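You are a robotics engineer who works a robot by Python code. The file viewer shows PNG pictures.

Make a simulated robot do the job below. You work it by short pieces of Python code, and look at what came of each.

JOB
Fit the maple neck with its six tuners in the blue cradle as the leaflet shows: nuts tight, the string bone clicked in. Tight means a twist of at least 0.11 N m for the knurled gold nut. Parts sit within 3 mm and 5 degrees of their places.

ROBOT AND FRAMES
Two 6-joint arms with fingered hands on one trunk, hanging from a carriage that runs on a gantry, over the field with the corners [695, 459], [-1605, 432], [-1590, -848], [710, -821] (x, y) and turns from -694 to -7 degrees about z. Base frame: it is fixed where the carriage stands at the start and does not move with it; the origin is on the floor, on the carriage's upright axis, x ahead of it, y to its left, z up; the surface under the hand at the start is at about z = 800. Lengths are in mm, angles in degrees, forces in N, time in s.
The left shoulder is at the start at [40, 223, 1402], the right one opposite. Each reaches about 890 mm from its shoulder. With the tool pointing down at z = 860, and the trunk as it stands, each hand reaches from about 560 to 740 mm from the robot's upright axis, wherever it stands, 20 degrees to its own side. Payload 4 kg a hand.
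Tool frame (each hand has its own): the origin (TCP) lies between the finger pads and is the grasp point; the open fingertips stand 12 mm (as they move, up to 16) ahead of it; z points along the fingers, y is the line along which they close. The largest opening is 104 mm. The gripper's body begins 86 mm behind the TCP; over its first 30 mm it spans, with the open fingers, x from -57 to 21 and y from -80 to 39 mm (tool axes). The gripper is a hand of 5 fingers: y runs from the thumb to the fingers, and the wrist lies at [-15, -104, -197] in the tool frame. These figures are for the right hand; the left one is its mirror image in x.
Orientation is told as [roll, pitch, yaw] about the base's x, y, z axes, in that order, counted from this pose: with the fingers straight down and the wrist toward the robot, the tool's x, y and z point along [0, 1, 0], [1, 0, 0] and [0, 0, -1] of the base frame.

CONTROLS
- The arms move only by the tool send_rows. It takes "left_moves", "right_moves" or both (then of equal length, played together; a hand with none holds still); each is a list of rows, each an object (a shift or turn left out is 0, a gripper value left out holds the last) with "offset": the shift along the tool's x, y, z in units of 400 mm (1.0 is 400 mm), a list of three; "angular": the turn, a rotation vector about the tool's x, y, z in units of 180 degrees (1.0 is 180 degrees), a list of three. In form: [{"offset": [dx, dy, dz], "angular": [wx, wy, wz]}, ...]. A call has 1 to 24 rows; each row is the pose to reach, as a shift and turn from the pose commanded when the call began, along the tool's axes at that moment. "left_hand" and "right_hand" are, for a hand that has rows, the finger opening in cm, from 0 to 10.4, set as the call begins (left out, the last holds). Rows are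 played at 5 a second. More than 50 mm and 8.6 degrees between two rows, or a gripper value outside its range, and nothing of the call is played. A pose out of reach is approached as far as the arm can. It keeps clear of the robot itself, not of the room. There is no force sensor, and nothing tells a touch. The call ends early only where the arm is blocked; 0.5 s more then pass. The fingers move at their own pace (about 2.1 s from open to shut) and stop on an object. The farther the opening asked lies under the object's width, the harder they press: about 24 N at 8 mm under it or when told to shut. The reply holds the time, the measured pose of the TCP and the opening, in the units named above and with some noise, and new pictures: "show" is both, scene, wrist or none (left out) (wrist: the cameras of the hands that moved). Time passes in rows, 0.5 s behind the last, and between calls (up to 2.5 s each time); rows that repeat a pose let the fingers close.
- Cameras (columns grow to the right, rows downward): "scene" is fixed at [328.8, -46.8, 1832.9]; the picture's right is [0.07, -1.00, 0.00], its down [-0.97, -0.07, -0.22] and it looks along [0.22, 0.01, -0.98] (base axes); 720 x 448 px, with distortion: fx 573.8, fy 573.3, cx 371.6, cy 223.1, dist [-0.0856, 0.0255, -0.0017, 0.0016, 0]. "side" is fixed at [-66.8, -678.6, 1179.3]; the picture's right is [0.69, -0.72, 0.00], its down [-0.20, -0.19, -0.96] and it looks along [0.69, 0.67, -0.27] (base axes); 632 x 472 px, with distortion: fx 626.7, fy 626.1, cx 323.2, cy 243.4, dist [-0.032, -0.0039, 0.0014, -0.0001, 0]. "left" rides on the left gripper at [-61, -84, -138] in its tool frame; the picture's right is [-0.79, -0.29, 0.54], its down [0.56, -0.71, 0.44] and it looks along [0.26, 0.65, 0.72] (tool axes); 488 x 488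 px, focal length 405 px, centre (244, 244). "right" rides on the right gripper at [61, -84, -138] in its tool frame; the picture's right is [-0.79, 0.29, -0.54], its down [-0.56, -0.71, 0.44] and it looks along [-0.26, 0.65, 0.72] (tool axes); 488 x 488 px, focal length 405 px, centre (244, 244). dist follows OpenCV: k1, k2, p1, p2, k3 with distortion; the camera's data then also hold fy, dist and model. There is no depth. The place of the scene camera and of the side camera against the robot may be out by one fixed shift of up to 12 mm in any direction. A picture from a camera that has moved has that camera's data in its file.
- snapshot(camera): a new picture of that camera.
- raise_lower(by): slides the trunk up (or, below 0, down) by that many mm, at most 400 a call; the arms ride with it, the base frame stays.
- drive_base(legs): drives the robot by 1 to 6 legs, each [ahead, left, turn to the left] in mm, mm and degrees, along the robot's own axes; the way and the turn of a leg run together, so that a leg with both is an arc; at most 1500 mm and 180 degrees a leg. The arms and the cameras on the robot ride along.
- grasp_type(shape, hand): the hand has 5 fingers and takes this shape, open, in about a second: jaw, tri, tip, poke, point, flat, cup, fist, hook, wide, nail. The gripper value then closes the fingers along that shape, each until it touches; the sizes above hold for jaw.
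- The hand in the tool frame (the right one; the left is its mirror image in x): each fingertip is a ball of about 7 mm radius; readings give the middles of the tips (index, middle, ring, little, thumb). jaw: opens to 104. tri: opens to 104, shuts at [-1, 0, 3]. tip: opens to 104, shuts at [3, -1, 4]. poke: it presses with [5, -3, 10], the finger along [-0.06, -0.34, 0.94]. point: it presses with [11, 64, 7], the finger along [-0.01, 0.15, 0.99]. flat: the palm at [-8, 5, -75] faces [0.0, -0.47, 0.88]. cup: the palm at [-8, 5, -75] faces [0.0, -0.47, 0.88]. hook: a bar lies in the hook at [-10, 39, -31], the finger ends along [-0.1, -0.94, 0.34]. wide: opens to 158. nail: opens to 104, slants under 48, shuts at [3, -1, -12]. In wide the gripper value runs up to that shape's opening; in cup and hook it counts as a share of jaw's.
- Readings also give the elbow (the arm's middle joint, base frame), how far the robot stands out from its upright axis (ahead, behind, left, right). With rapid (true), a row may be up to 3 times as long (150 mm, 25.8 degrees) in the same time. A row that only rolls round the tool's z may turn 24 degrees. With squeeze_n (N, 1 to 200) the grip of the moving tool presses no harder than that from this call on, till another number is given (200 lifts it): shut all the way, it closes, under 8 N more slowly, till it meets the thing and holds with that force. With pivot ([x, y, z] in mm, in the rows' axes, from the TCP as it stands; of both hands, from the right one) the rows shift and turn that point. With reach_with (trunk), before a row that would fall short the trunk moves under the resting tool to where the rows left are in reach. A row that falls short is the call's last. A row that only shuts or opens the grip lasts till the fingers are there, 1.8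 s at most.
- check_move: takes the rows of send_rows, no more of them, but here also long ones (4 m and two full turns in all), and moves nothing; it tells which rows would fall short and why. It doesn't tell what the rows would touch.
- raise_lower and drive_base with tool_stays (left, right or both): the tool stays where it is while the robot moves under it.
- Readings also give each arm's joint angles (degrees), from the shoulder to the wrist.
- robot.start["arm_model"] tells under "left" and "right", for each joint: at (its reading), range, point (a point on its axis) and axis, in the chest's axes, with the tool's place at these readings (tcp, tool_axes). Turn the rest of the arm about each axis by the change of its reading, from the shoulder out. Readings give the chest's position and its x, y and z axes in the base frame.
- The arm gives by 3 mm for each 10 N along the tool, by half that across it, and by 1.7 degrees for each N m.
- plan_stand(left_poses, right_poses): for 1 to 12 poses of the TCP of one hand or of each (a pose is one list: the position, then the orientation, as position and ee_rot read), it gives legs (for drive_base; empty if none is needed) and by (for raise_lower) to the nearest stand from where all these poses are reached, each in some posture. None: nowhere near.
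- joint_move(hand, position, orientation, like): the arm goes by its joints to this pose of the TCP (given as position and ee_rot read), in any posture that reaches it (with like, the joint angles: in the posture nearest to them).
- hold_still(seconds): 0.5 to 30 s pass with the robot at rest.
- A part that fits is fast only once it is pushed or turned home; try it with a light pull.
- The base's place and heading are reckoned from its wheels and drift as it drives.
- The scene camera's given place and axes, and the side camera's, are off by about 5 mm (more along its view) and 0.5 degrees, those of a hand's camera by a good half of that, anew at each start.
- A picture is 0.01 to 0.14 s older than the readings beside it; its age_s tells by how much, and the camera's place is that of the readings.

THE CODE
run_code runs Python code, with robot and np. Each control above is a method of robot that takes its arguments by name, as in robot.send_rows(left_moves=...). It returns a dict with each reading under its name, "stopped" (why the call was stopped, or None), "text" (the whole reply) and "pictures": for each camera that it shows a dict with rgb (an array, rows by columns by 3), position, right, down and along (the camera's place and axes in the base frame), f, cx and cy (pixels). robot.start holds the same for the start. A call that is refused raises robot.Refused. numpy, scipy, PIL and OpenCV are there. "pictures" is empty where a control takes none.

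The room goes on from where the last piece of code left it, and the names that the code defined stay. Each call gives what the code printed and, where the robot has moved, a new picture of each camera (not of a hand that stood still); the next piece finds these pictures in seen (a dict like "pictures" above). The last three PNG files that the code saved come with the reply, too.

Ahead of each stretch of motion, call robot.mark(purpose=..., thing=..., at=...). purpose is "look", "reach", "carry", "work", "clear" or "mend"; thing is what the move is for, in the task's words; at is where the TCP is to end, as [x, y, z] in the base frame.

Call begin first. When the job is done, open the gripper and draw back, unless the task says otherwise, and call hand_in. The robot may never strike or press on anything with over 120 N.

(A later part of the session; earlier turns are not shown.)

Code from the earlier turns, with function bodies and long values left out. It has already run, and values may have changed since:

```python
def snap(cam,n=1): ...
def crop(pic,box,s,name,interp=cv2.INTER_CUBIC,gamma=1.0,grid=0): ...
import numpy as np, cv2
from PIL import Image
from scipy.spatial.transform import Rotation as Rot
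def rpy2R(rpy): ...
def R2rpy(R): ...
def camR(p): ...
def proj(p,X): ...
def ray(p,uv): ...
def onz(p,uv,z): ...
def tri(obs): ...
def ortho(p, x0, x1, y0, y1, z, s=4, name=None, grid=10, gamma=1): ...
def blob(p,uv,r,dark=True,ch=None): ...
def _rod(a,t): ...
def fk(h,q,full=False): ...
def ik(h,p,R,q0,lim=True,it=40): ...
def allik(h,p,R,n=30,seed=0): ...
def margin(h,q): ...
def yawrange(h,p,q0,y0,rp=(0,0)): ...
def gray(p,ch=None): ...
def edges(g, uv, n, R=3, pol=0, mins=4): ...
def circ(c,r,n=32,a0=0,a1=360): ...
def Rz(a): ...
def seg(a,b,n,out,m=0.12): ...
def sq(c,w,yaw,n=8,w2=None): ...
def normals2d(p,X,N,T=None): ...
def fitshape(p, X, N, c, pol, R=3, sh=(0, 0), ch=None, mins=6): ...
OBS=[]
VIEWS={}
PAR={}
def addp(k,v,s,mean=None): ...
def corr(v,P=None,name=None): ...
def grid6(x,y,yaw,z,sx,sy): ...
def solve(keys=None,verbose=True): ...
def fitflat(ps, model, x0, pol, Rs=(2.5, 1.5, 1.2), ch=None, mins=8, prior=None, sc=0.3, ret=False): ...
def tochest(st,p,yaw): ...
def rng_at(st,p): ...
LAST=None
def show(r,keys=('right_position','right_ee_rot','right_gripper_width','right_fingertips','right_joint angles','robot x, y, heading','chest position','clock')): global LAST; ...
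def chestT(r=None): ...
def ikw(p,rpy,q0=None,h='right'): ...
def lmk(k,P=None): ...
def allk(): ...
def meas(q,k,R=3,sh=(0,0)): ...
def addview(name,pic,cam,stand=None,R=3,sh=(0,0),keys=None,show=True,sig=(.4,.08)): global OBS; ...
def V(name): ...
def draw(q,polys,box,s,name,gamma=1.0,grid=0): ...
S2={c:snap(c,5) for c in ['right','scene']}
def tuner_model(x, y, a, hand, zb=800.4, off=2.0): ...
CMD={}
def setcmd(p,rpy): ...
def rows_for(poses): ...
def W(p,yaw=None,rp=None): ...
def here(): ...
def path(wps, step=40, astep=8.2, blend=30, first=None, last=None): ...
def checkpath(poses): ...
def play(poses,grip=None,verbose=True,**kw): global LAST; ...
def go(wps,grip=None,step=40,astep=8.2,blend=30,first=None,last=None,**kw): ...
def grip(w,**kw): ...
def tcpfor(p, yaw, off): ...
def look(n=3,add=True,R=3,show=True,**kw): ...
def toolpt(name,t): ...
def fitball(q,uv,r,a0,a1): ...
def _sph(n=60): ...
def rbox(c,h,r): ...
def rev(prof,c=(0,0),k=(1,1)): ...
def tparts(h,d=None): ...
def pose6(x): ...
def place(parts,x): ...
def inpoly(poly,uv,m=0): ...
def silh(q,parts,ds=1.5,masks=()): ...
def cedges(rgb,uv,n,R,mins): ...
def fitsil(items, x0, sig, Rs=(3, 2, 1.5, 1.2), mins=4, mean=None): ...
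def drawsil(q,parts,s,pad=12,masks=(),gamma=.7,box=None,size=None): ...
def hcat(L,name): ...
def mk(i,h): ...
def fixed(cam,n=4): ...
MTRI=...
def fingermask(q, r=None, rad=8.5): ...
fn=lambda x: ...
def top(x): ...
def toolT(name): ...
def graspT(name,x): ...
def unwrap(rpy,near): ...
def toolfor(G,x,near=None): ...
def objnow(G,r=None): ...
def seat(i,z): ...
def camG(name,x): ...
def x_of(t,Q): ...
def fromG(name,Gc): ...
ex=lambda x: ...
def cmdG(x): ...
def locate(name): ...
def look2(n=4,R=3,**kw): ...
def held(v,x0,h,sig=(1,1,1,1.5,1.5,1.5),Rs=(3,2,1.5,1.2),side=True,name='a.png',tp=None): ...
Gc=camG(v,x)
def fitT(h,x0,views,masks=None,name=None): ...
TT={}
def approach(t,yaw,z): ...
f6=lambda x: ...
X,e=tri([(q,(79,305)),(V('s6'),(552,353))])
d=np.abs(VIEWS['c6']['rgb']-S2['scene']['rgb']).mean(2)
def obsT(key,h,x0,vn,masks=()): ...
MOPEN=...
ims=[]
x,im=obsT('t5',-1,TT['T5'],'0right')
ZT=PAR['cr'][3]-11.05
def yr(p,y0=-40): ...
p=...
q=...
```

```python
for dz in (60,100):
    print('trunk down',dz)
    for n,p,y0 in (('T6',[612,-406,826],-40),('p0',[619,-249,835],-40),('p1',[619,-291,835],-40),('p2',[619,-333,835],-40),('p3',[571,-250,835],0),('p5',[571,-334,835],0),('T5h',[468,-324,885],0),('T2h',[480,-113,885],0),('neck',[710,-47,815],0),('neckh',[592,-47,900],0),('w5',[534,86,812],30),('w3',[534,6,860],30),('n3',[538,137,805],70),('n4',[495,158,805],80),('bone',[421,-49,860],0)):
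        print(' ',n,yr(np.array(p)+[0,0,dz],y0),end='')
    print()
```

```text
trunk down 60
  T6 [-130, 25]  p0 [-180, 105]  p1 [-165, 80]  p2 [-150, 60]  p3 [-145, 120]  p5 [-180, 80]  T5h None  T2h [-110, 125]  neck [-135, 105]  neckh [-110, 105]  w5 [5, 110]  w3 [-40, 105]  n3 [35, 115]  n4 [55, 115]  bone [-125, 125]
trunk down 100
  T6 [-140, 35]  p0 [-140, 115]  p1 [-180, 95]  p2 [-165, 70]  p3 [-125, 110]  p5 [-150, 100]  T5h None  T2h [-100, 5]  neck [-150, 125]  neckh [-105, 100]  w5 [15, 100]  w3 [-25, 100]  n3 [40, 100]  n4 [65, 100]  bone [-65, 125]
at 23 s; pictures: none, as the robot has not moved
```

```python
def simseq(seq,dz=0,q=None,base=(0,0)):
    q=np.array(LAST['right_joint angles']) if q is None else q; cur=here(); out=[]
    for nm,w in seq:
        w=np.array(w,float); n=int(max(np.linalg.norm(w[:3]-cur[:3])/25,abs(w[5]-cur[5])/6))+1; m=1e9; okk=True; mj=0; e4=1e9
        for k in range(1,n+1):
            u=cur+(w-cur)*k/n; q2,ok=ikw(u[:3]+[-base[0],-base[1],dz],u[3:],q); okk&=bool(ok); mj=max(mj,np.abs(q2-q).max()) if out else 0; q=q2; m=min(m,margin('right',q))
        out.append((nm,okk,round(m),round(mj))); cur=w
    return out
def pp(nm,t,y1,i,y2):
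    s=seat(i,0)
    return [(nm+'h',[t[0],t[1],880,0,0,y1]),(nm,[t[0],t[1],826,0,0,y1]),(nm+'u',[t[0],t[1],890,0,0,y1]),('ph',[s[0],s[1],890,0,0,y2]),('p%d'%i,[s[0],s[1],833,0,0,y2]),('pu',[s[0],s[1],885,0,0,y2])]
seq=[('up',here()+[0,0,50,0,0,0])]+pp('T6',TT['T6'],-112,0,64)+pp('T5',TT['T5'],-60,1,28)+pp('T4',TT['T4'],30,5,20)+pp('T3',TT['T3'],20,4,25)+pp('T2',TT['T2'],25,3,25)
for dz in (40,50,60): print(dz,[s for s in simseq(seq,dz) if s[2]<25 or not s[1] or s[3]>15])
```

```text
40 [('up', True, 12, 0), ('T6h', True, 16, 5), ('T5h', True, 24, 14), ('T5u', True, 22, 10), ('ph', True, 22, 14), ('T3u', True, 23, 9), ('T2h', True, 19, 7), ('T2', True, 21, 6), ('T2u', True, 17, 7), ('ph', True, 20, 6)]
50 [('up', True, 11, 0), ('T6h', True, 14, 5), ('T5h', True, 18, 15), ('T5u', False, 12, 22), ('ph', False, 0, 37), ('p1', False, 0, 5), ('pu', False, 0, 4), ('T4h', False, 0, 4), ('T4', False, 0, 9), ('T4u', False, 0, 13), ('ph', False, 0, 3), ('p5', False, 0, 7), ('pu', False, 0, 6), ('T3h', False, 0, 12), ('T3', False, 0, 5), ('T3u', False, 0, 8), ('ph', False, 0, 20), ('p4', False, 0, 7), ('pu', False, 0, 6), ('T2h', False, 0, 14), ('T2', False, 0, 6), ('T2u', False, 0, 10), ('ph', False, 0, 17), ('p3', False, 0, 8), ('pu', False, 0, 7)]
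60 [('up', True, 9, 0), ('T6h', True, 13, 5), ('T6u', True, 23, 6), ('T5h', False, 4, 27), ('T5', False, 0, 24), ('T5u', False, 0, 23), ('ph', False, 0, 63), ('p1', False, 0, 4), ('pu', False, 0, 4), ('T4h', False, 0, 4), ('T4', False, 0, 11), ('T4u', False, 0, 16), ('ph', False, 0, 4), ('p5', False, 0, 7), ('pu', False, 0, 6), ('T3h', False, 0, 18), ('T3', False, 0, 7), ('T3u', False, 0, 30), ('ph', False, 8, 80), ('T2h', True, 16, 9), ('T2', True, 18, 7), ('T2u', True, 15, 11), ('ph', True, 18, 8)]
at 23 s; pictures: none, as the robot has not moved
```

```python
seq=[('up',here()+[0,0,50,0,0,0])]+pp('T6',TT['T6'],-125,0,51)+pp('T5',TT['T5'],-60,1,28)+pp('T4',TT['T4'],30,5,20)+pp('T3',TT['T3'],20,4,25)+pp('T2',TT['T2'],25,3,25)+[('nh',[710,-47,890,0,0,0]),('n',[710,-47,812,0,0,0]),('nu',[710,-47,890,0,0,0]),('nc',[593,-50,890,0,0,0]),('nd',[593,-50,832,0,0,0])]
print([s for s in simseq(seq,0,base=(0,-90)) if s[2]<25 or not s[1] or s[3]>15])
robot.mark(purpose='mend',thing='tuner',at=[612,-405,826])
before=dict(LAST)
r=robot.drive_base(legs=[[0,-90,0]],tool_stays='right'); STAND=2; show(r); print(r['text'][-300:])
```

```text
[('up', True, 9, 0), ('T6h', True, 12, 6), ('T6', True, 24, 7), ('T6u', True, 18, 9), ('ph', True, 19, 7), ('T3h', True, 24, 5), ('T3u', True, 22, 4), ('T2h', True, 20, 5), ('T2', True, 23, 3), ('T2u', True, 18, 4), ('ph', True, 20, 5), ('nh', True, 13, 7), ('n', True, 14, 4), ('nu', True, 13, 4), ('nc', True, 10, 5), ('nd', True, 11, 4)]
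stopped: None | position [547.4, -388.9, 828.8] | ee_rot [0.0, -0.2, -134.8] | gripper_width 29.1 | fingertips [[7.8, 21.3, 4.1], [-9.7, 21.1, 3.8], [-26.2, -6.7, -55.6], [-41.7, -9.3, -61.6], [0.2, -21.8, 2.6]] | joint angles [16.9, 20.1, 0.0, 56.1, -10.4, -96.6, 126.0] | robot x, y, heading [164.2, 161.7, 0.3] | chest position [165.8, 159.2, 1401.4] | clock 25.6
10.4, -96.6, 126.0]
right_elbow: [330.2, -186.1, 1102.9]
trunk travel left (down, up): [-575.0, 225.0]
robot x, y, heading: [164.2, 161.7, 0.3]
stands out: [589.0, 94.0, 377.0, 595.0]
chest position: [165.8, 159.2, 1401.4]
chest axes: [[1.0, 0.0042, 0.0], [-0.0042, 1.0, 0.0003], [0.0, -0.0003, 1.0]]
at 26 s; pictures: scene, left, side
```

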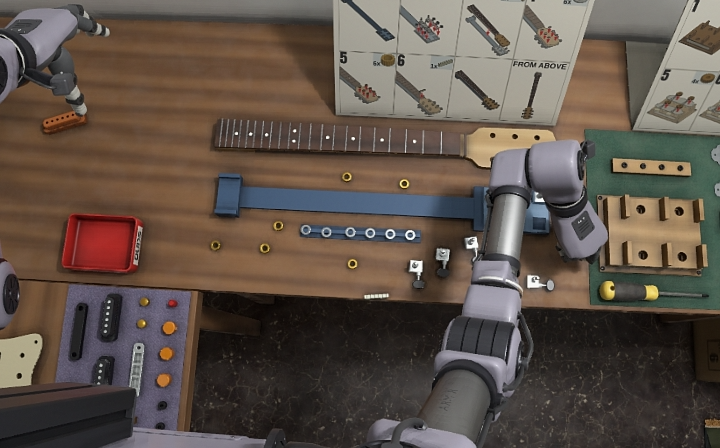

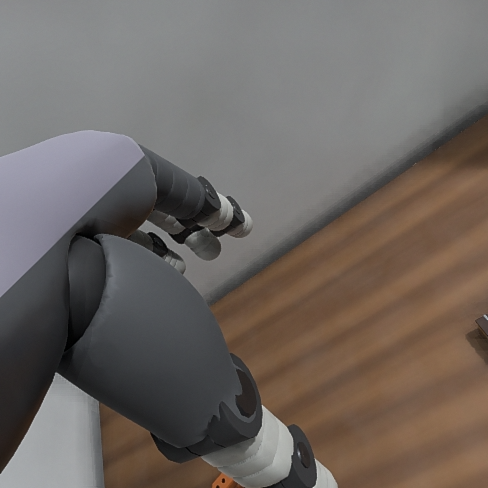

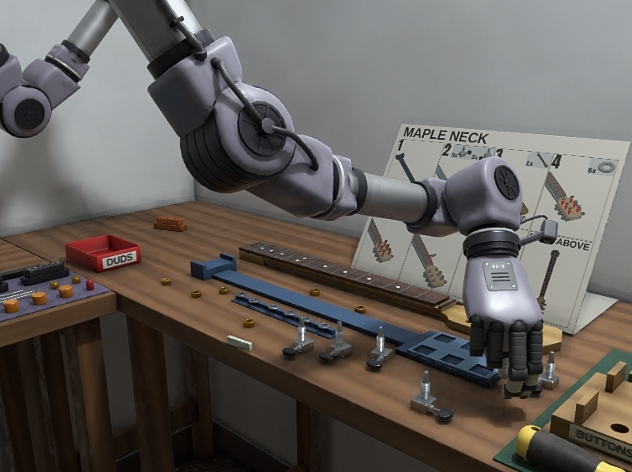

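```python
addp('stand2',[0,0,0],[2,2,.15])
def toW(p,rpy=None,st=None):
    e=PAR.get('stand%d'%(STAND if st is None else st),np.zeros(3)); o=np.array([550,-200,0.]); pw=Rz(e[2])@(np.array(p,float)-o)+o+[e[0],e[1],0]
    return pw if rpy is None else (pw,np.array(rpy,float)+[0,0,e[2]])
src=open('lib6.py').read().replace("CMD={}\n","").replace("NV=[0]\n","").replace("err=np.array(r['right_position'])-CMD['p']","err=toW(r['right_position'])-CMD['p']").replace("p['tcp']=np.array(LAST['right_position']); p['rot']=np.array(LAST['right_ee_rot'])","p['tcp'],p['rot']=toW(LAST['right_position'],LAST['right_ee_rot'])")
open('lib6.py','w').write(src); exec(src)
v=look2()
x,im=obsT('t6',-1,TT['T6'],v); x,im=obsT('t5',-1,TT['T5'],v,MOPEN)
solve(['stand2','n_'+v],verbose=False); print(PAR['stand2'],PAR['n_'+v])
setcmd(toW([547.4,-389.1,828.0]),[0,0,-135+PAR['stand2'][2]])
a=approach(TT['T6'],-125,862)
r=go([W(CMD['p']+[0,0,42]),a+[0,0,8,0,0,0],a],blend=14,first=12,last=8)
v=look2(); x,im=obsT('t6',-1,TT['T6'],v,MOPEN); hcat([im],'a.png')
```

```text
v7 [] res None [0. 0. 0. 0. 0. 0.]
t6 v7 [ 612.75 -406.14  184.92] (290, 0.66)
t5 v7 [ 468.51 -324.68  -87.82] (110, 0.8)
[-0.36  0.82  0.07] [-0.02  0.05 -0.15  0.   -0.01  0.02]
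t27.5 rows7 cmd [ 613.54 -406.62  862.      0.      0.   -125.  ] err [-0.05  0.32 -0.8 ] [ 0.17  0.25 -0.  ] w 29.1 tips [[7.8, 21.3, 4.1], [-9.7, 21.1, 3.8], [0.2, -21.8, 2.6]] chest [165.9, 158.9, 1401.4] m 12.4
v8 [] res None [0. 0. 0. 0. 0. 0.]
t6 v8 [ 613.06 -404.83  184.98] (133, 0.77)
at 27 s; pictures: scene, right, side, a.png
```

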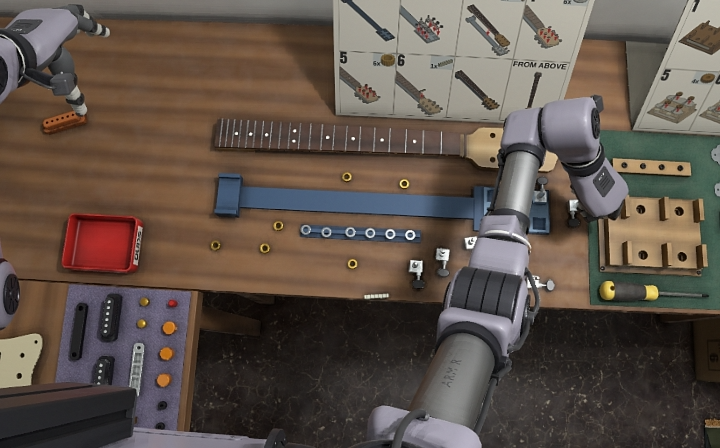

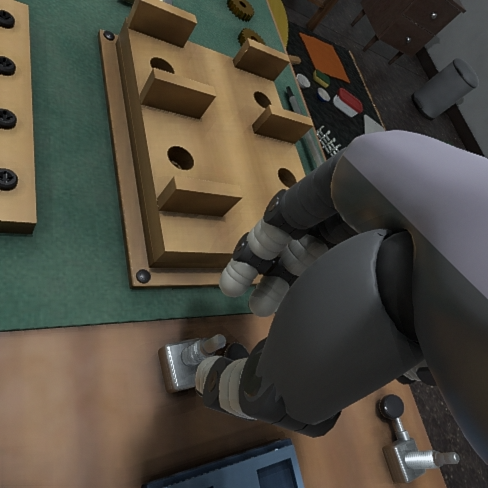

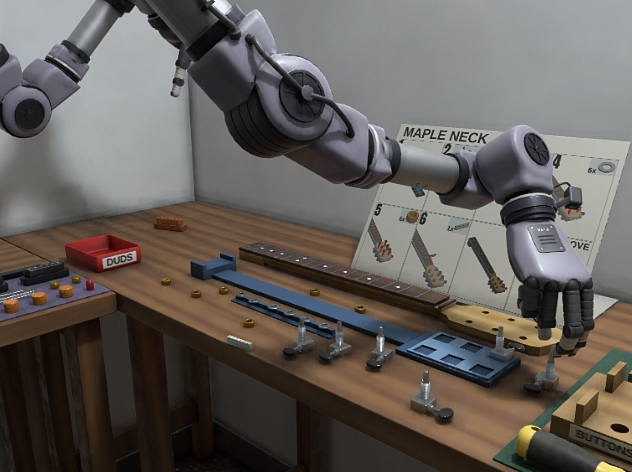

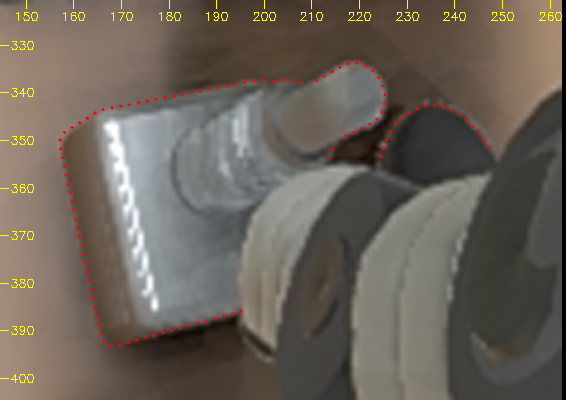

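```python
def approach(t,yaw,z): return W(tcpfor([t[0],t[1],z],yaw,[-1.4,-1.2,0]),yaw,(0,0))
TT['T6'][:2]=[612.8,-405.1]
a=approach(TT['T6'],-125,826)
robot.mark(purpose='reach',thing='tuner',at=[float(v) for v in a[:3]])
r=go([a],step=14,last=5); r=grip(0,squeeze_n=15)
v=look2()
x=held(v,[612.8,-405.1,ZT+.5,0,0,185],-1,sig=(2,2,1,3,3,4),Rs=(5,3,2,1.5,1.2))
```

```text
t28.7 rows5 cmd [ 613.26 -406.89  826.      0.      0.   -125.  ] err [-0.17  1.08 -0.8 ] [ 0.25  0.19 -0.1 ] w 29.1 tips [[7.8, 21.3, 4.1], [-9.7, 21.1, 3.8], [0.2, -21.8, 2.6]] chest [165.9, 158.9, 1401.4] m 25.3
t30.8 rows1 cmd [ 613.26 -406.89  826.      0.      0.   -125.  ] err [-0.17  0.98 -0.5 ] [0.2  0.11 0.  ] w 1.3 tips [[5.8, 10.3, 5.1], [-9.7, -1.0, 0.0], [1.3, -4.5, 0.5]] chest [165.9, 158.8, 1401.4] m 30.5
v9 [] res None [0. 0. 0. 0. 0. 0.]
held [ 611.51 -405.41  800.71    2.02    2.17  181.51] sd [0.23 0.15 0.25 1.16 0.75 0.61] (117, 0.52)
at 31 s; pictures: scene, right, side, a.png
```

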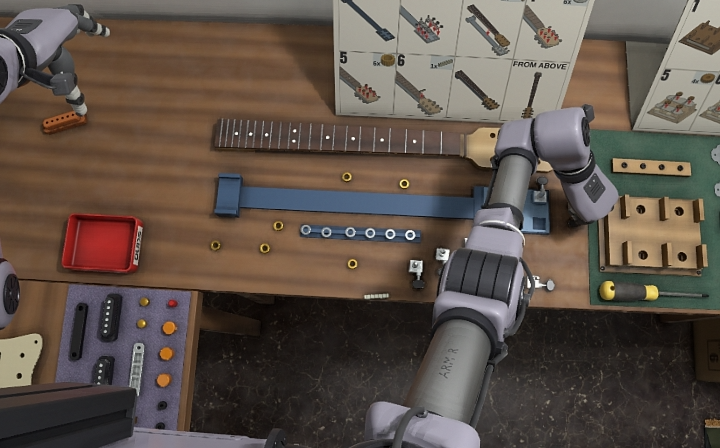

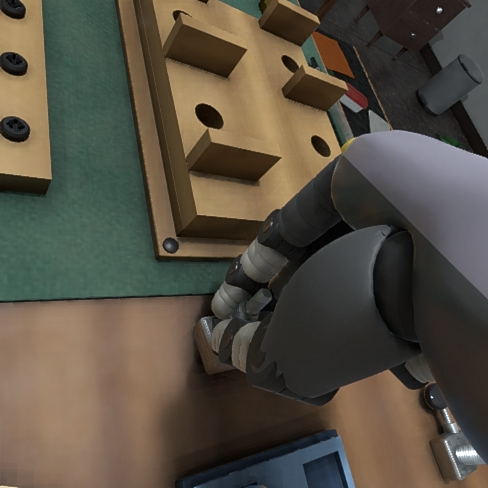

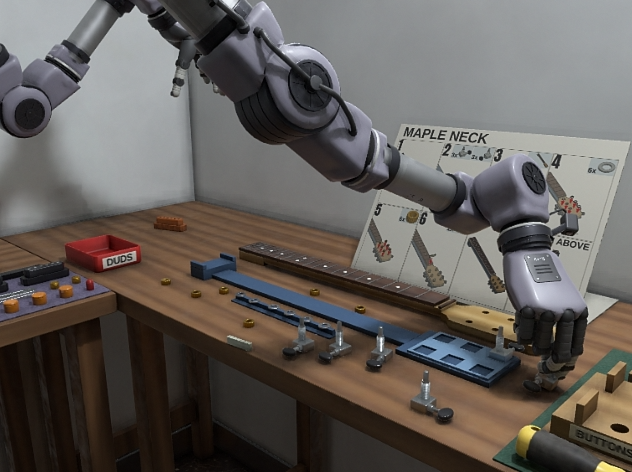

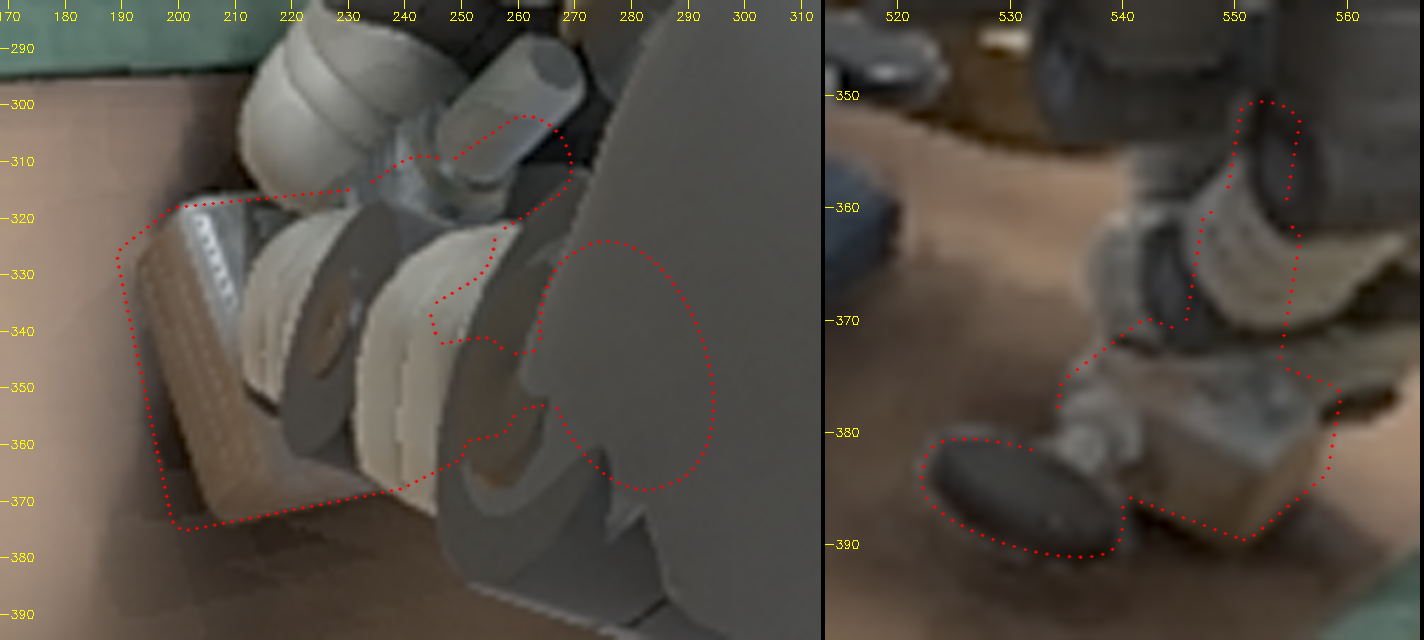

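```python
robot.mark(purpose='mend',thing='tuner',at=[float(v) for v in CMD['p']])
r=grip(2.4)
v=look2(); q=V(v)
MO2=[[(216,285),(235,245),(270,195),(340,130),(488,100),(488,488),(300,436),(200,405),(194,370),(208,347),(245,349),(268,330),(275,322),(248,322),(243,303),(222,303)]]
fn=lambda x:place(tparts(-1),[x[0],x[1],ZT,0,0,x[2]])
x,sd,ql=fitsil([(q,fn,MO2)],[612.5,-405.3,184],[3,3,5],Rs=(6,4,2,1.2)); print(x,sd,ql)
qs=fixed('side'); hcat([drawsil(q,fn(x),7,size=640,pad=20),drawsil(qs,fn(x),7,size=640)],'a.png')
def intool(v,X):
    # by the hand camera: place of a world point in the tool frame
    q=V(v); d=PAR['cam_right']; Rc=MR@Rot.from_rotvec(np.radians(d[3:])).as_matrix(); tc=MT+MR@d[:3]
    return tc+Rc@(camR(q).T@(np.array(X,float)-q['position']))
ms=[(rpy2R(w['rot']),w) for n,w in VIEWS.items() if n.startswith('v') and w['stand']==1]
MT=np.mean([R.T@(w['position']-w['tcp']) for R,w in ms],0); MR=Rot.from_matrix([R.T@camR(w) for R,w in ms]).mean().as_matrix(); print(MT)
MT=np.array([61.2,-83.8,-137.8])
print('post in tool',intool(v,[x[0],x[1],823]),'before',intool('v9',[612.8,-405.1,823]),'first tuner',intool('v2',[469.0,-73.3,823]))
```

```text
t32.3 rows1 cmd [ 613.26 -406.89  826.      0.      0.   -125.  ] err [-0.27  1.08 -0.7 ] [0.25 0.19 0.  ] w 23.8 tips [[7.2, 19.2, 3.8], [-10.6, 18.9, 3.8], [-0.3, -19.6, 3.2]] chest [165.9, 158.9, 1401.4] m 30.5
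v10 [] res None [0. 0. 0. 0. 0. 0.]
[ 613.01 -408.03  189.3 ] [0.08 0.07 0.54] (76, 0.68)
[  61.17  -84.04 -137.19]
post in tool [0.9  1.77 1.44] before [-1.14 -0.54  1.63] first tuner [-2.95  1.71  2.2 ]
at 32 s; pictures: scene, right, side, a.png
```

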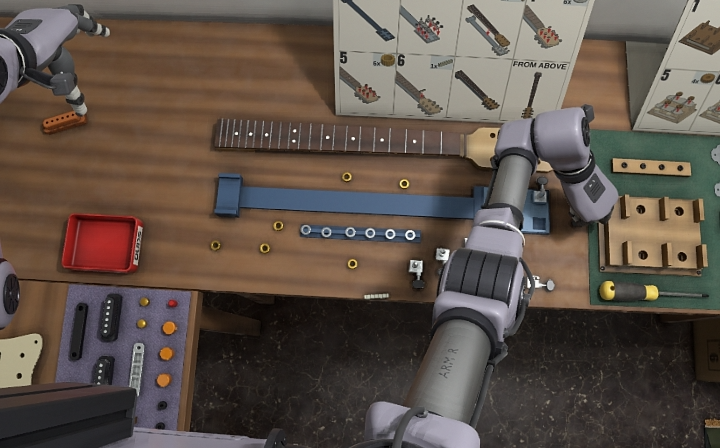

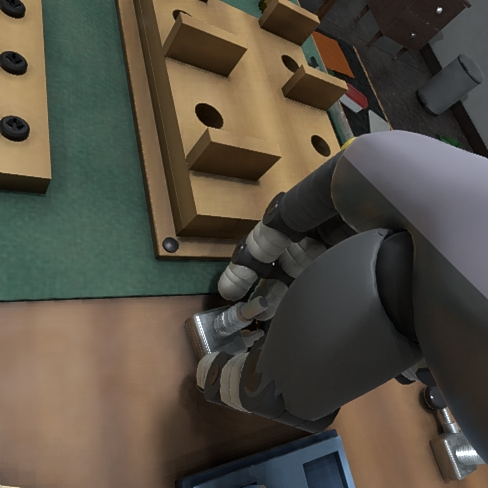

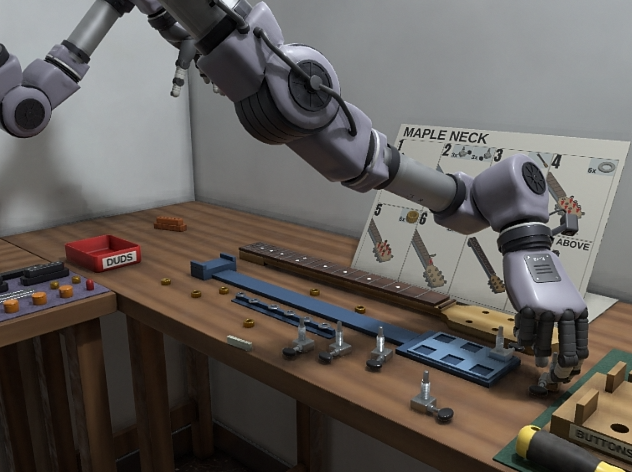

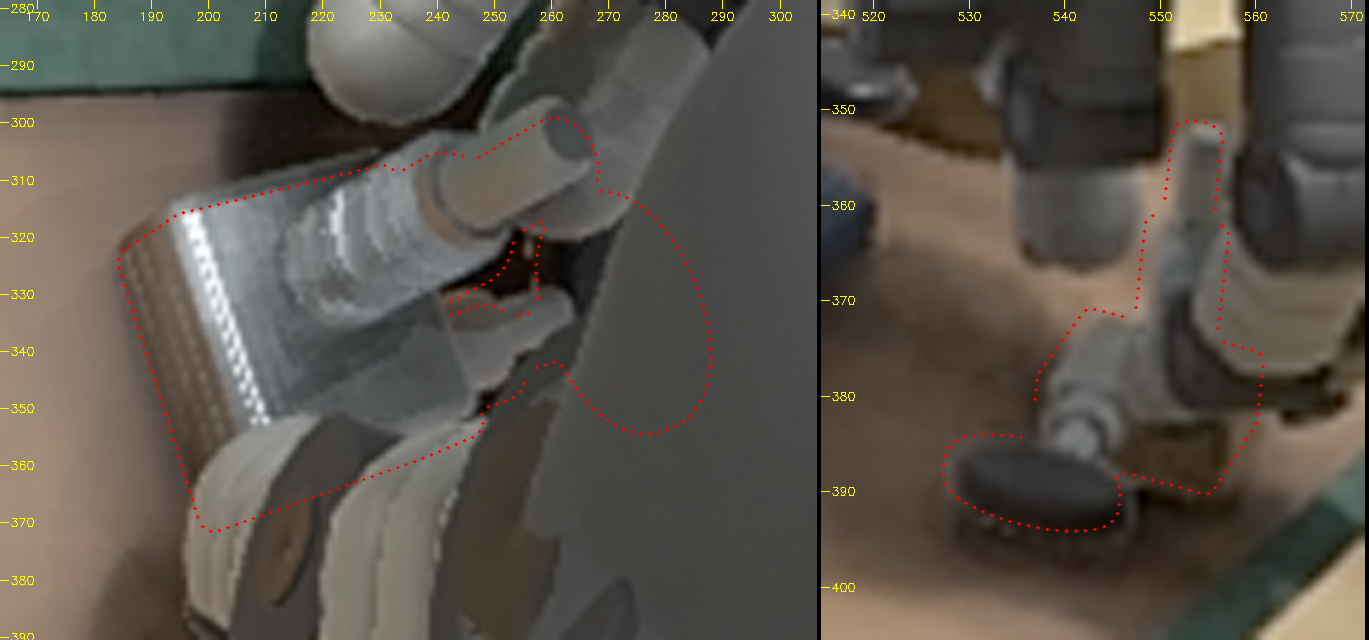

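```python
ex=lambda x:np.r_[(proj(q,[x[0],x[1],ZT+44])[0]-[263,302])/0.3,(proj(qs,[x[0],x[1],ZT+44])[0]-[554.7,352.5])/0.3]
x,sd,ql=fitsil([(q,fn,MO2)],[612.8,-409.2,190],[3,3,5],Rs=(2,1.2),extra=ex); print(x,sd,ql)
def shift_to(v,X,goal):
    t=intool(v,X); d=rpy2R(CMD['rpy'])@np.r_[t[:2]-goal,0]; print('in tool',t,'shift',d); return np.r_[d[:2],0,0,0,0]
d=shift_to(v,[x[0],x[1],823],[-2.3,0.5])
r=play([here()+d])
r=grip(0,squeeze_n=6)
v=look2()
x=held(v,[x[0],x[1],ZT+.5,0,0,x[2]],-1,sig=(2,2,1,3,3,4),Rs=(5,3,2,1.5,1.2))
```

```text
[ 612.79 -409.49  190.2 ] [0.1  0.05 0.33] (92, 0.57)
in tool [1.56 3.09 1.44] shift [ 1.67 -4.34  0.  ]
t33.0 rows1 cmd [ 614.93 -411.22  826.      0.      0.   -125.  ] err [ 0.66  0.92 -0.1 ] [0.25 0.19 0.  ] w 24.0 tips [[7.2, 19.2, 3.8], [-10.6, 18.9, 3.8], [-0.3, -19.6, 3.2]] chest [165.8, 158.9, 1401.4] m 28.0
t34.7 rows1 cmd [ 614.93 -411.22  826.      0.      0.   -125.  ] err [ 0.56  0.72 -0.1 ] [0.25 0.19 0.  ] w 1.3 tips [[6.1, 7.4, 4.3], [-10.3, 9.2, 3.4], [-0.2, -7.8, 3.0]] chest [165.8, 158.9, 1401.4] m 28.0
v11 [] res None [0. 0. 0. 0. 0. 0.]
held [ 610.87 -410.83  800.16    0.26    4.77  185.81] sd [0.21 0.15 0.25 1.13 0.63 0.52] (122, 0.54)
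at 35 s; pictures: scene, right, side, a.png
```

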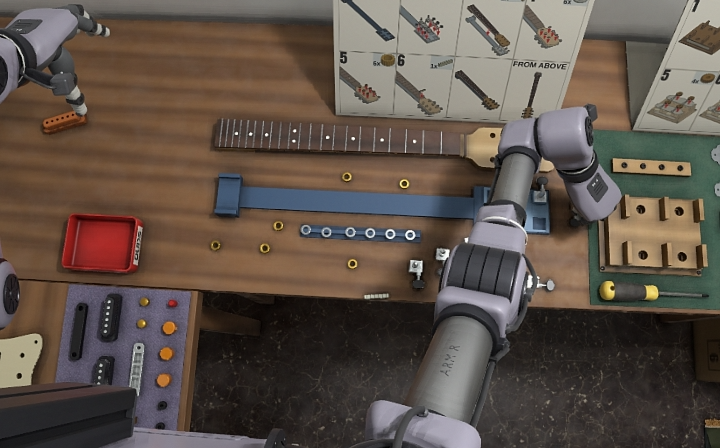

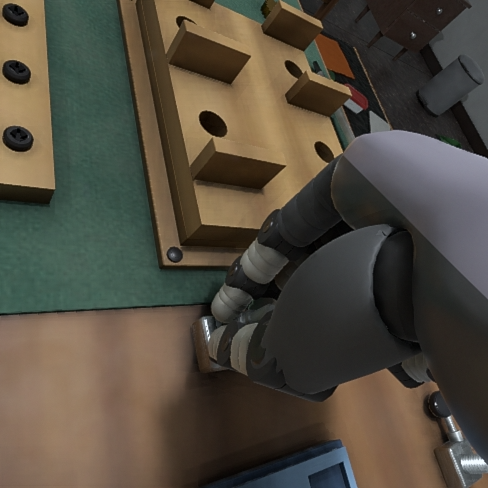

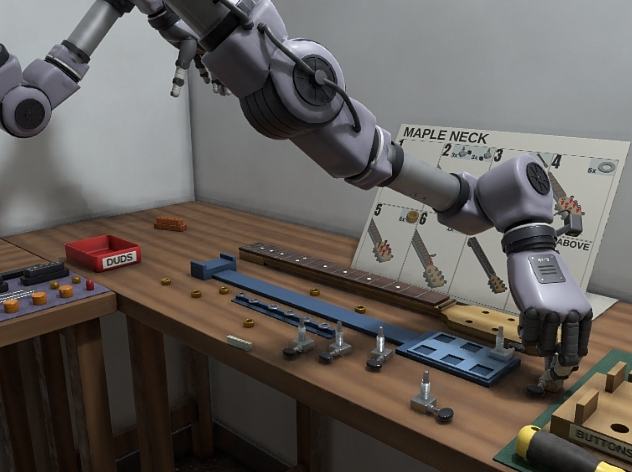

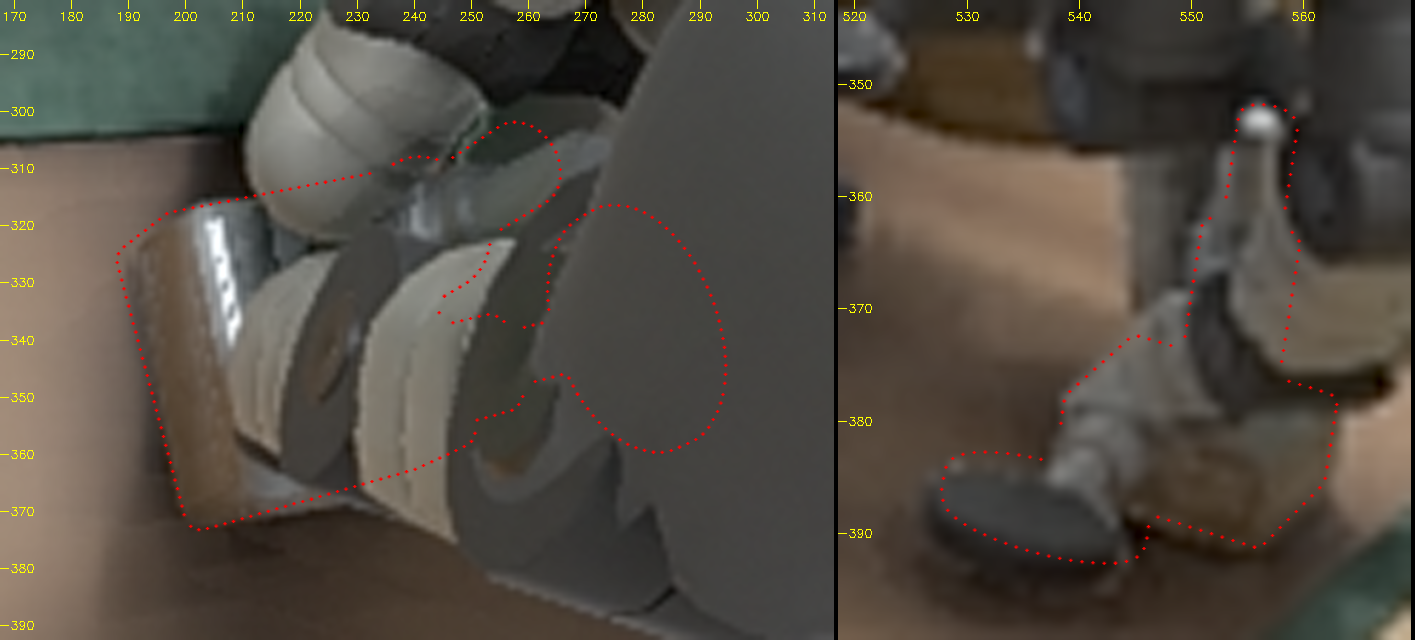

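```python
def held(v,x0,h,sig=(1,1,1,1.5,1.5,1.5),Rs=(3,2,1.5,1.2),side=True,name='a.png',tp=None,ts=None,mask=None,smask=(),mean=None):
    q=V(v); 
    if 's'+v not in VIEWS: VIEWS['s'+v]=dict(snap('side',4),cam='side',stand=0,fm=None); VIEWS['s'+v]['fm']=fingermask(V('s'+v))
    qs=V('s'+v); fn=lambda x:place(tparts(h),x)
    it=[(q,fn,mask or MTRI)]+([(qs,fn,list(qs['fm'])+list(smask))] if side else [])
    def ex(x):
        return np.r_[(proj(q,top(x))[0]-tp)/0.8 if tp is not None else [],(proj(qs,top(x))[0]-ts)/0.3 if ts is not None else []]
    x,sd,ql=fitsil(it,x0,sig,Rs=Rs,extra=ex,mean=mean); print('held',x,'sd',sd,ql)
    hcat([drawsil(q,fn(x),7,size=560,pad=16),drawsil(qs,fn(x),7,size=560,pad=8)],name); return x
M6=[[(208,305),(214,290),(238,258),(238,150),(488,100),(488,488),(250,488),(243,378),(228,372),(226,366),(215,366),(207,357),(207,345),(211,333),(217,324),(211,317)]]
x=held(v,[612.5,-409.5,ZT+.5,0,0,184],-1,sig=(2,2,1,3,3,4),Rs=(3,2,1.5,1.2),tp=(273,307),ts=(556.2,353.2),mask=M6)
```

```text
held [ 611.71 -410.06  800.87    1.87   -2.94  183.22] sd [0.19 0.1  0.19 0.36 0.5  0.39] (141, 0.45)
at 35 s; pictures: a.png
```

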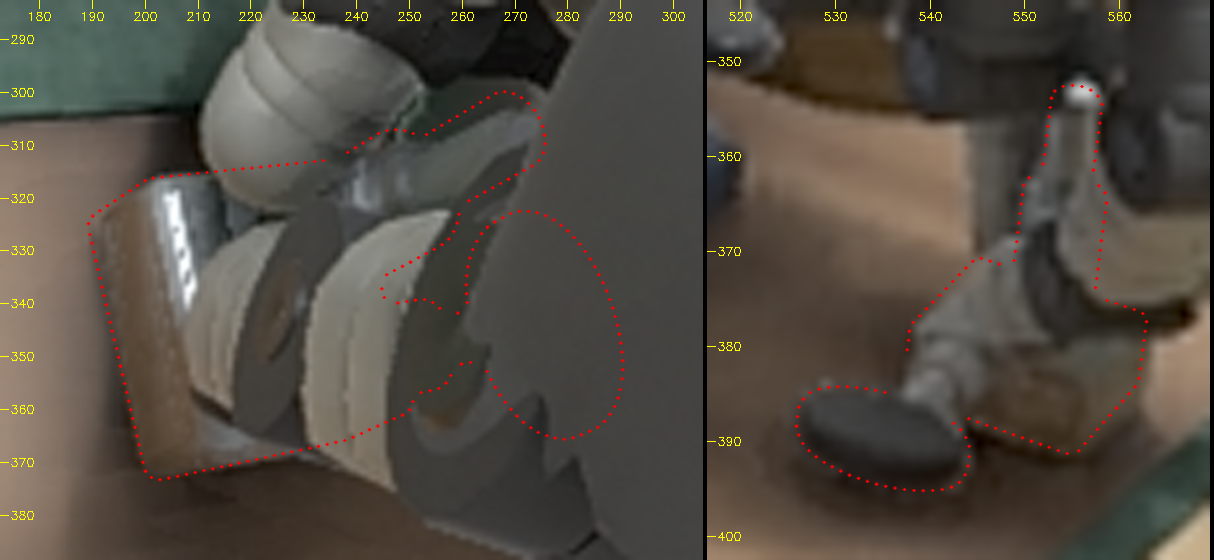

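```python
def carry(x,i,near,zs=815.5,lift=70):
    global Gc
    Gm=cmdG(x); w=toolfor(Gm,seat(i,zs),near); print('to',w)
    robot.mark(purpose='carry',thing='tuner',at=[float(u) for u in w[:3]-[0,0,zs-808.3]])
    return go([here()+[0,0,lift,0,0,0],w+[0,0,lift-20,0,0,0],w],blend=16,first=9,last=5)
Gc=camG(v,x)
r=carry(x,0,50)
v=look2(); x0=fromG(v,Gc); print(x0)
x=held(v,x0,-1,sig=(1.5,1.5,1.5,2,2,3),Rs=(4,3,2,1.2),mask=M6); print('target',seat(0,808.3))
```

```text
to [ 614.45 -248.28  840.46   -1.34   -3.22   52.5 ]
t41.4 rows29 cmd [ 614.45 -248.28  840.46   -1.34   -3.22   52.5 ] err [-0.75 -0.12 -2.46] [ 0.18 -0.22 -0.  ] w 0.2 tips [[5.9, 7.5, 4.0], [-9.9, 8.2, 4.0], [-0.2, -7.8, 3.0]] chest [165.8, 158.8, 1401.4] m 19.6
v12 ['p1', 'p3', 'h1', 'h2', 'h4', 'd6', 'd7', 'd8'] res 0.12 [ 1.01  0.98  0.41 -0.02 -0.08 -0.15]
[ 616.99 -246.84  814.67    0.2    -0.02    0.63]
held [ 616.96 -247.75  814.33    0.55    0.05   -0.52] sd [0.2  0.09 0.26 0.83 0.47 0.51] (135, 0.85)
target [ 618.93 -248.83  808.3     0.      0.      0.68]
at 41 s; pictures: scene, right, side, a.png
```

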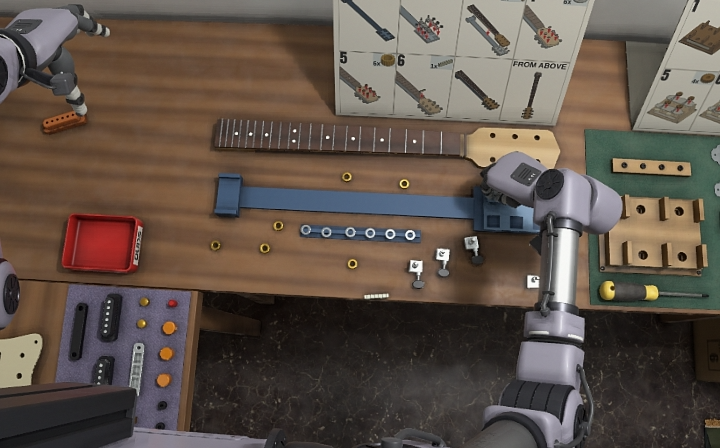

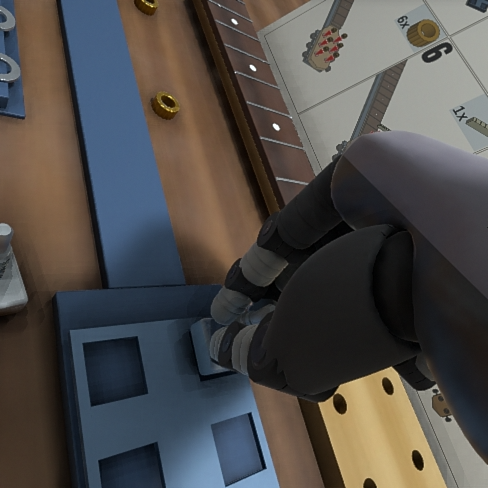

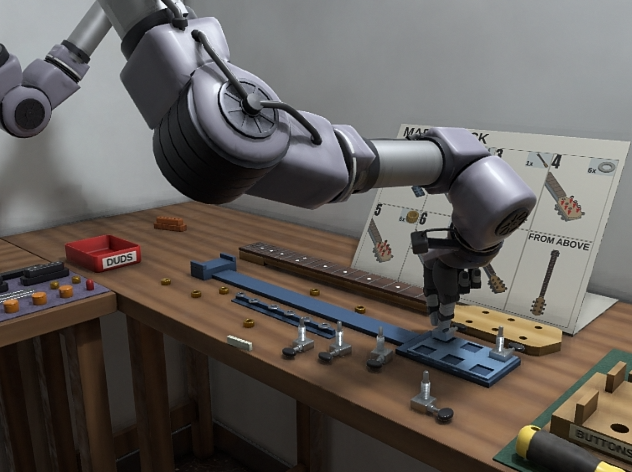

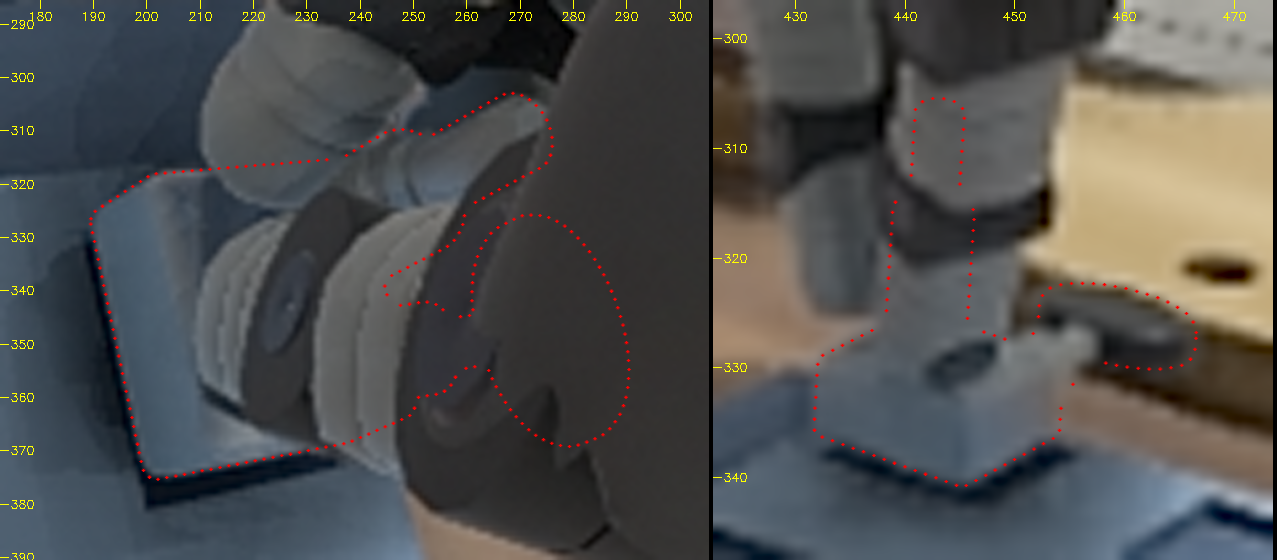

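```python
def trim(v,x,i,z):
    global Gc
    Gc=camG(v,x); w=toolfor(cmdG(x),seat(i,z)); h=here(); dz=h[2]-w[2]
    n=max(1,int(np.ceil(dz/2.5))); rows=[w+[0,0,dz*(1-(k+1)/n),0,0,0] for k in range(n)]
    return play(rows)
r=trim(v,x,0,812.6)
v=look2(); x0=fromG(v,Gc); print(x0)
x=held(v,x0,-1,sig=(.7,.7,.7,1,1,1),Rs=(2,1.2),mask=M6); print('target',seat(0,808.3))
```

```text
t41.9 rows1 cmd [ 616.41 -249.17  838.72   -1.71   -2.81   53.72] err [-0.31  0.76 -1.52] [-0.12 -0.14  0.07] w 0.1 tips [[5.9, 7.5, 4.0], [-9.9, 8.2, 4.0], [-0.2, -7.8, 3.0]] chest [166.0, 158.9, 1401.4] m 48.9
v13 ['p1', 'p3', 'h1', 'h2', 'h4', 'd6', 'd7', 'd8'] res 0.1 [ 0.27  1.09 -0.62  0.05 -0.01 -0.2 ]
[ 618.74 -248.35  813.06   -0.24    0.04    0.7 ]
held [ 618.72 -248.34  812.96   -0.22    0.37    0.53] sd [0.18 0.08 0.23 0.65 0.46 0.42] (132, 0.84)
target [ 618.93 -248.83  808.3     0.      0.      0.68]
at 42 s; pictures: scene, side, a.png
```

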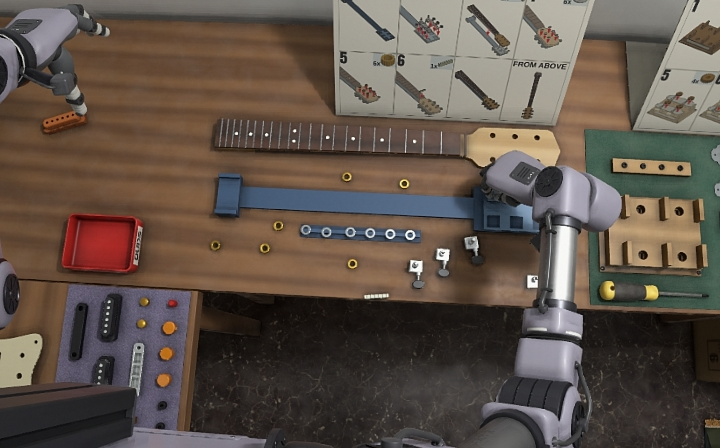

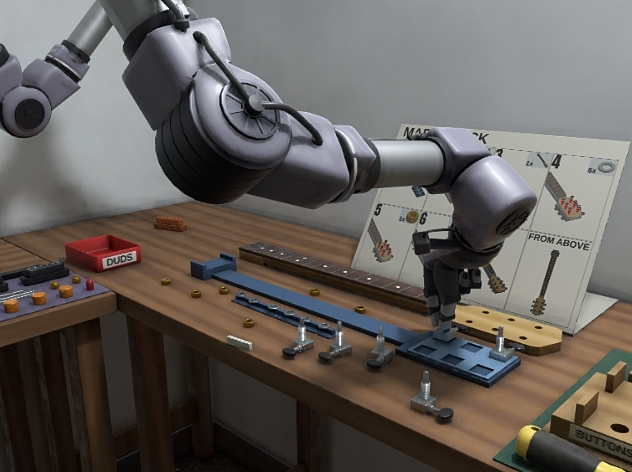

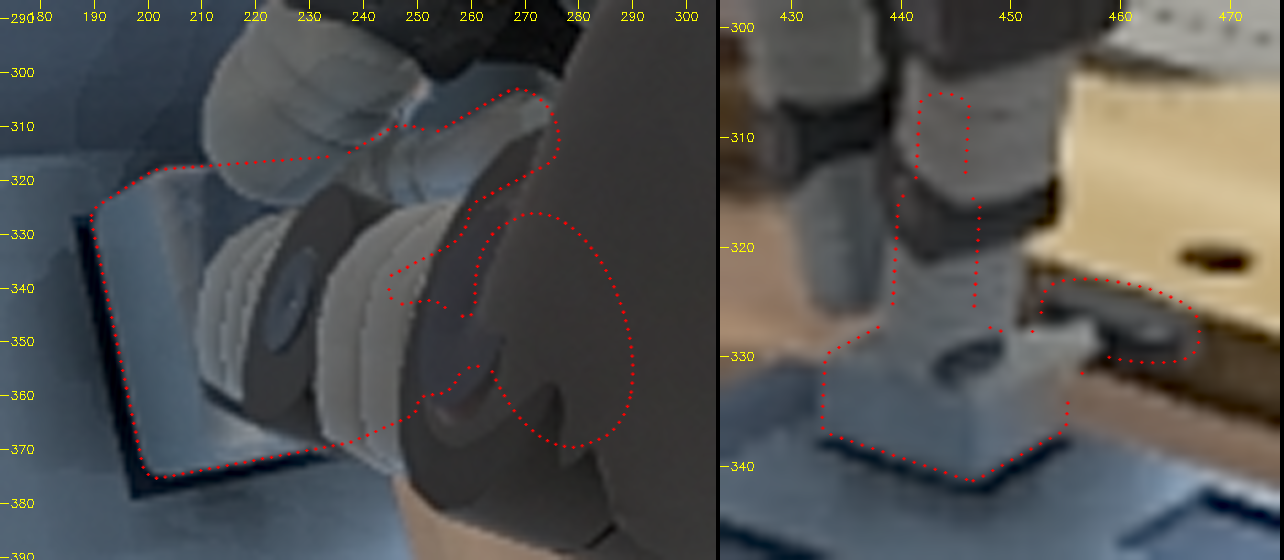

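```python
r=trim(v,x,0,807.9)
v=look2(); x0=fromG(v,Gc); print(x0)
x=held(v,x0,-1,sig=(.7,.7,.7,1,1,1),Rs=(2,1.2),mask=M6); print('target',seat(0,808.3))
```

```text
t43.0 rows3 cmd [ 616.46 -249.76  833.64   -1.88   -3.21   53.88] err [ 1.24 -1.14  0.66] [-0.34  0.23 -0.08] w 0.1 tips [[6.1, 8.1, 4.2], [-9.9, 8.2, 4.0], [-0.2, -7.8, 3.0]] chest [166.0, 158.7, 1401.5] m 49.2
v14 ['p1', 'p3', 'h1', 'h2', 'h4', 'd6', 'd7', 'd8'] res 0.13 [ 0.41  1.74 -0.99 -0.03 -0.03 -0.04]
[ 619.3  -249.74  811.23   -0.28    0.4     0.53]
held [ 618.68 -249.14  811.65    0.03   -0.1    -0.25] sd [0.23 0.09 0.31 0.69 0.64 0.45] (123, 0.74)
target [ 618.93 -248.83  808.3     0.      0.      0.68]
at 43 s; pictures: scene, side, a.png
```

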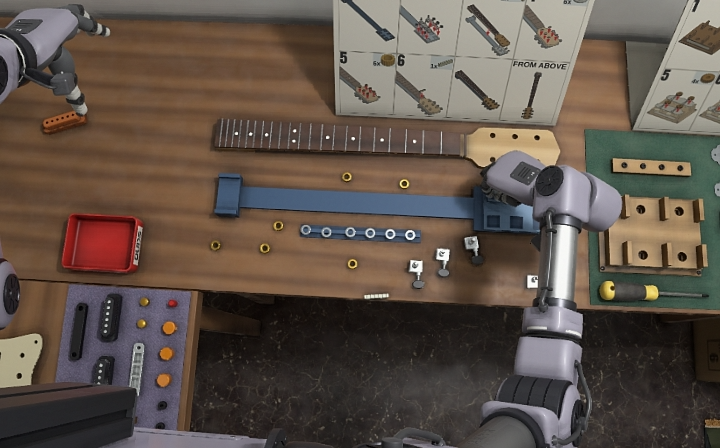

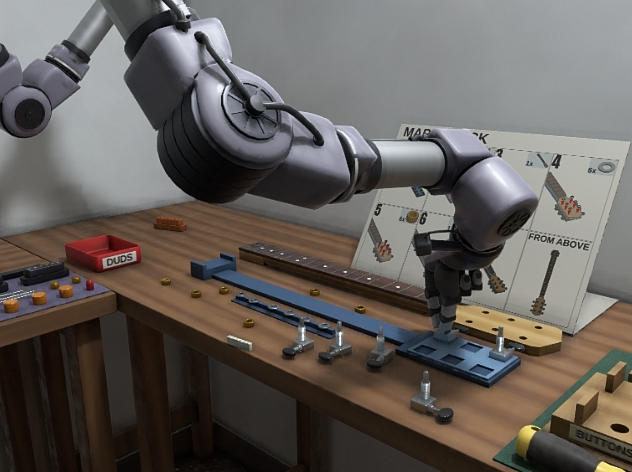

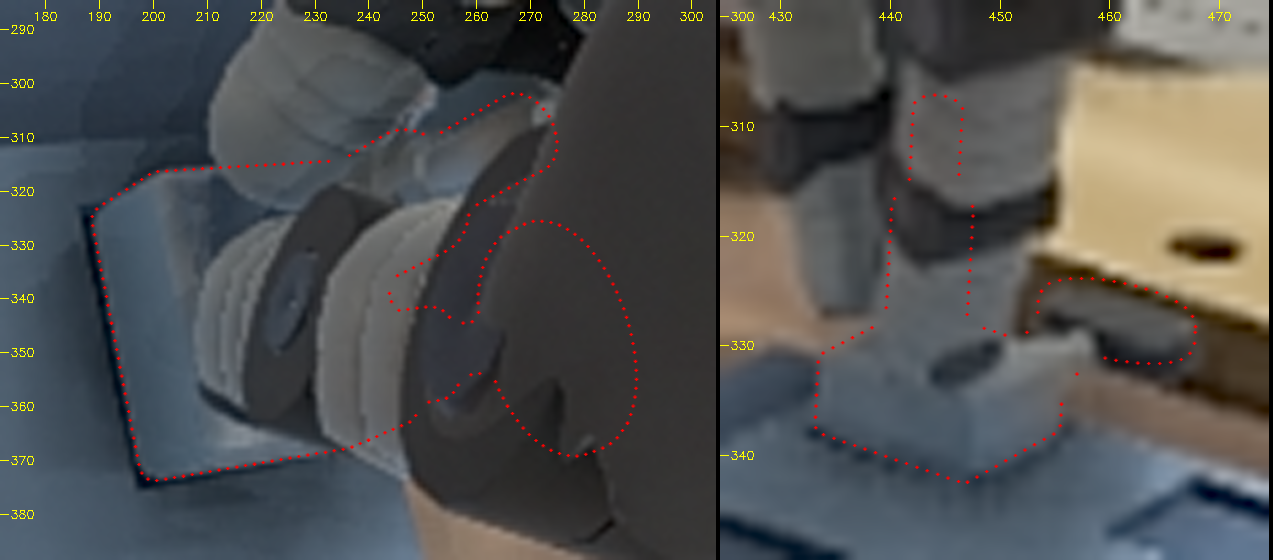

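```python
solve(verbose=False); print(PAR['cam_right'],PAR['cr'],PAR['stand2'],PAR['cam_side'])
# pocket size from the close views
for n,ids in (('v5',[1,5]),('v4',[1,5]),('v13',[1,3]),('v14',[1,3])):
    def m(x):
        L=[sq(lmk('p%d'%i)+[x[2],x[3],0],x[0],PAR['cr'][2],14,x[1]) for i in ids]
        return np.vstack([l[0] for l in L]),np.vstack([l[1] for l in L])
    print(n,fitflat([V(n)],m,[23,24,0,0],1,mins=3))
ims=[]
for n in ('v13','v14'):
    c=lmk('p0'); a=ortho(V(n),c[0]-20,c[0]+20,c[1]-20,c[1]+20,c[2],18,None,gamma=.55,grid=5)
    for X in sq(c,23,PAR['cr'][2],12,24)[0]: cv2.circle(a,(int((c[1]+20-X[1])*18),int((c[0]+20-X[0])*18)),2,(255,0,0),-1)
    ims.append(a)
hcat(ims,'a.png')
hcat([draw(V('s'+n),[(sq(lmk('p%d'%i),23,PAR['cr'][2],8,24)[0],(255,0,0)) for i in (0,1,3)],(420,315,475,358),13,None,gamma=.7,grid=5) for n in('v13','v14')],'b.png')
```

```text
[ 1.05  0.41 -1.9   0.06 -0.02  0.06] [ 595.76 -293.92    0.61  811.38] [ 0.37  1.12 -0.04] [ 0.38  0.26 -0.86 -0.24  0.16  0.19]
v5 (array([22.95, 23.87, -0.  ,  0.01]), 0.99)
v4 (array([22.91, 23.86,  0.02,  0.01]), 0.98)
v13 (array([22.92, 24.03,  0.  , -0.  ]), 1.0)
v14 (array([22.93, 24.03,  0.01, -0.01]), 1.0)
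at 43 s; pictures: a.png, b.png
```

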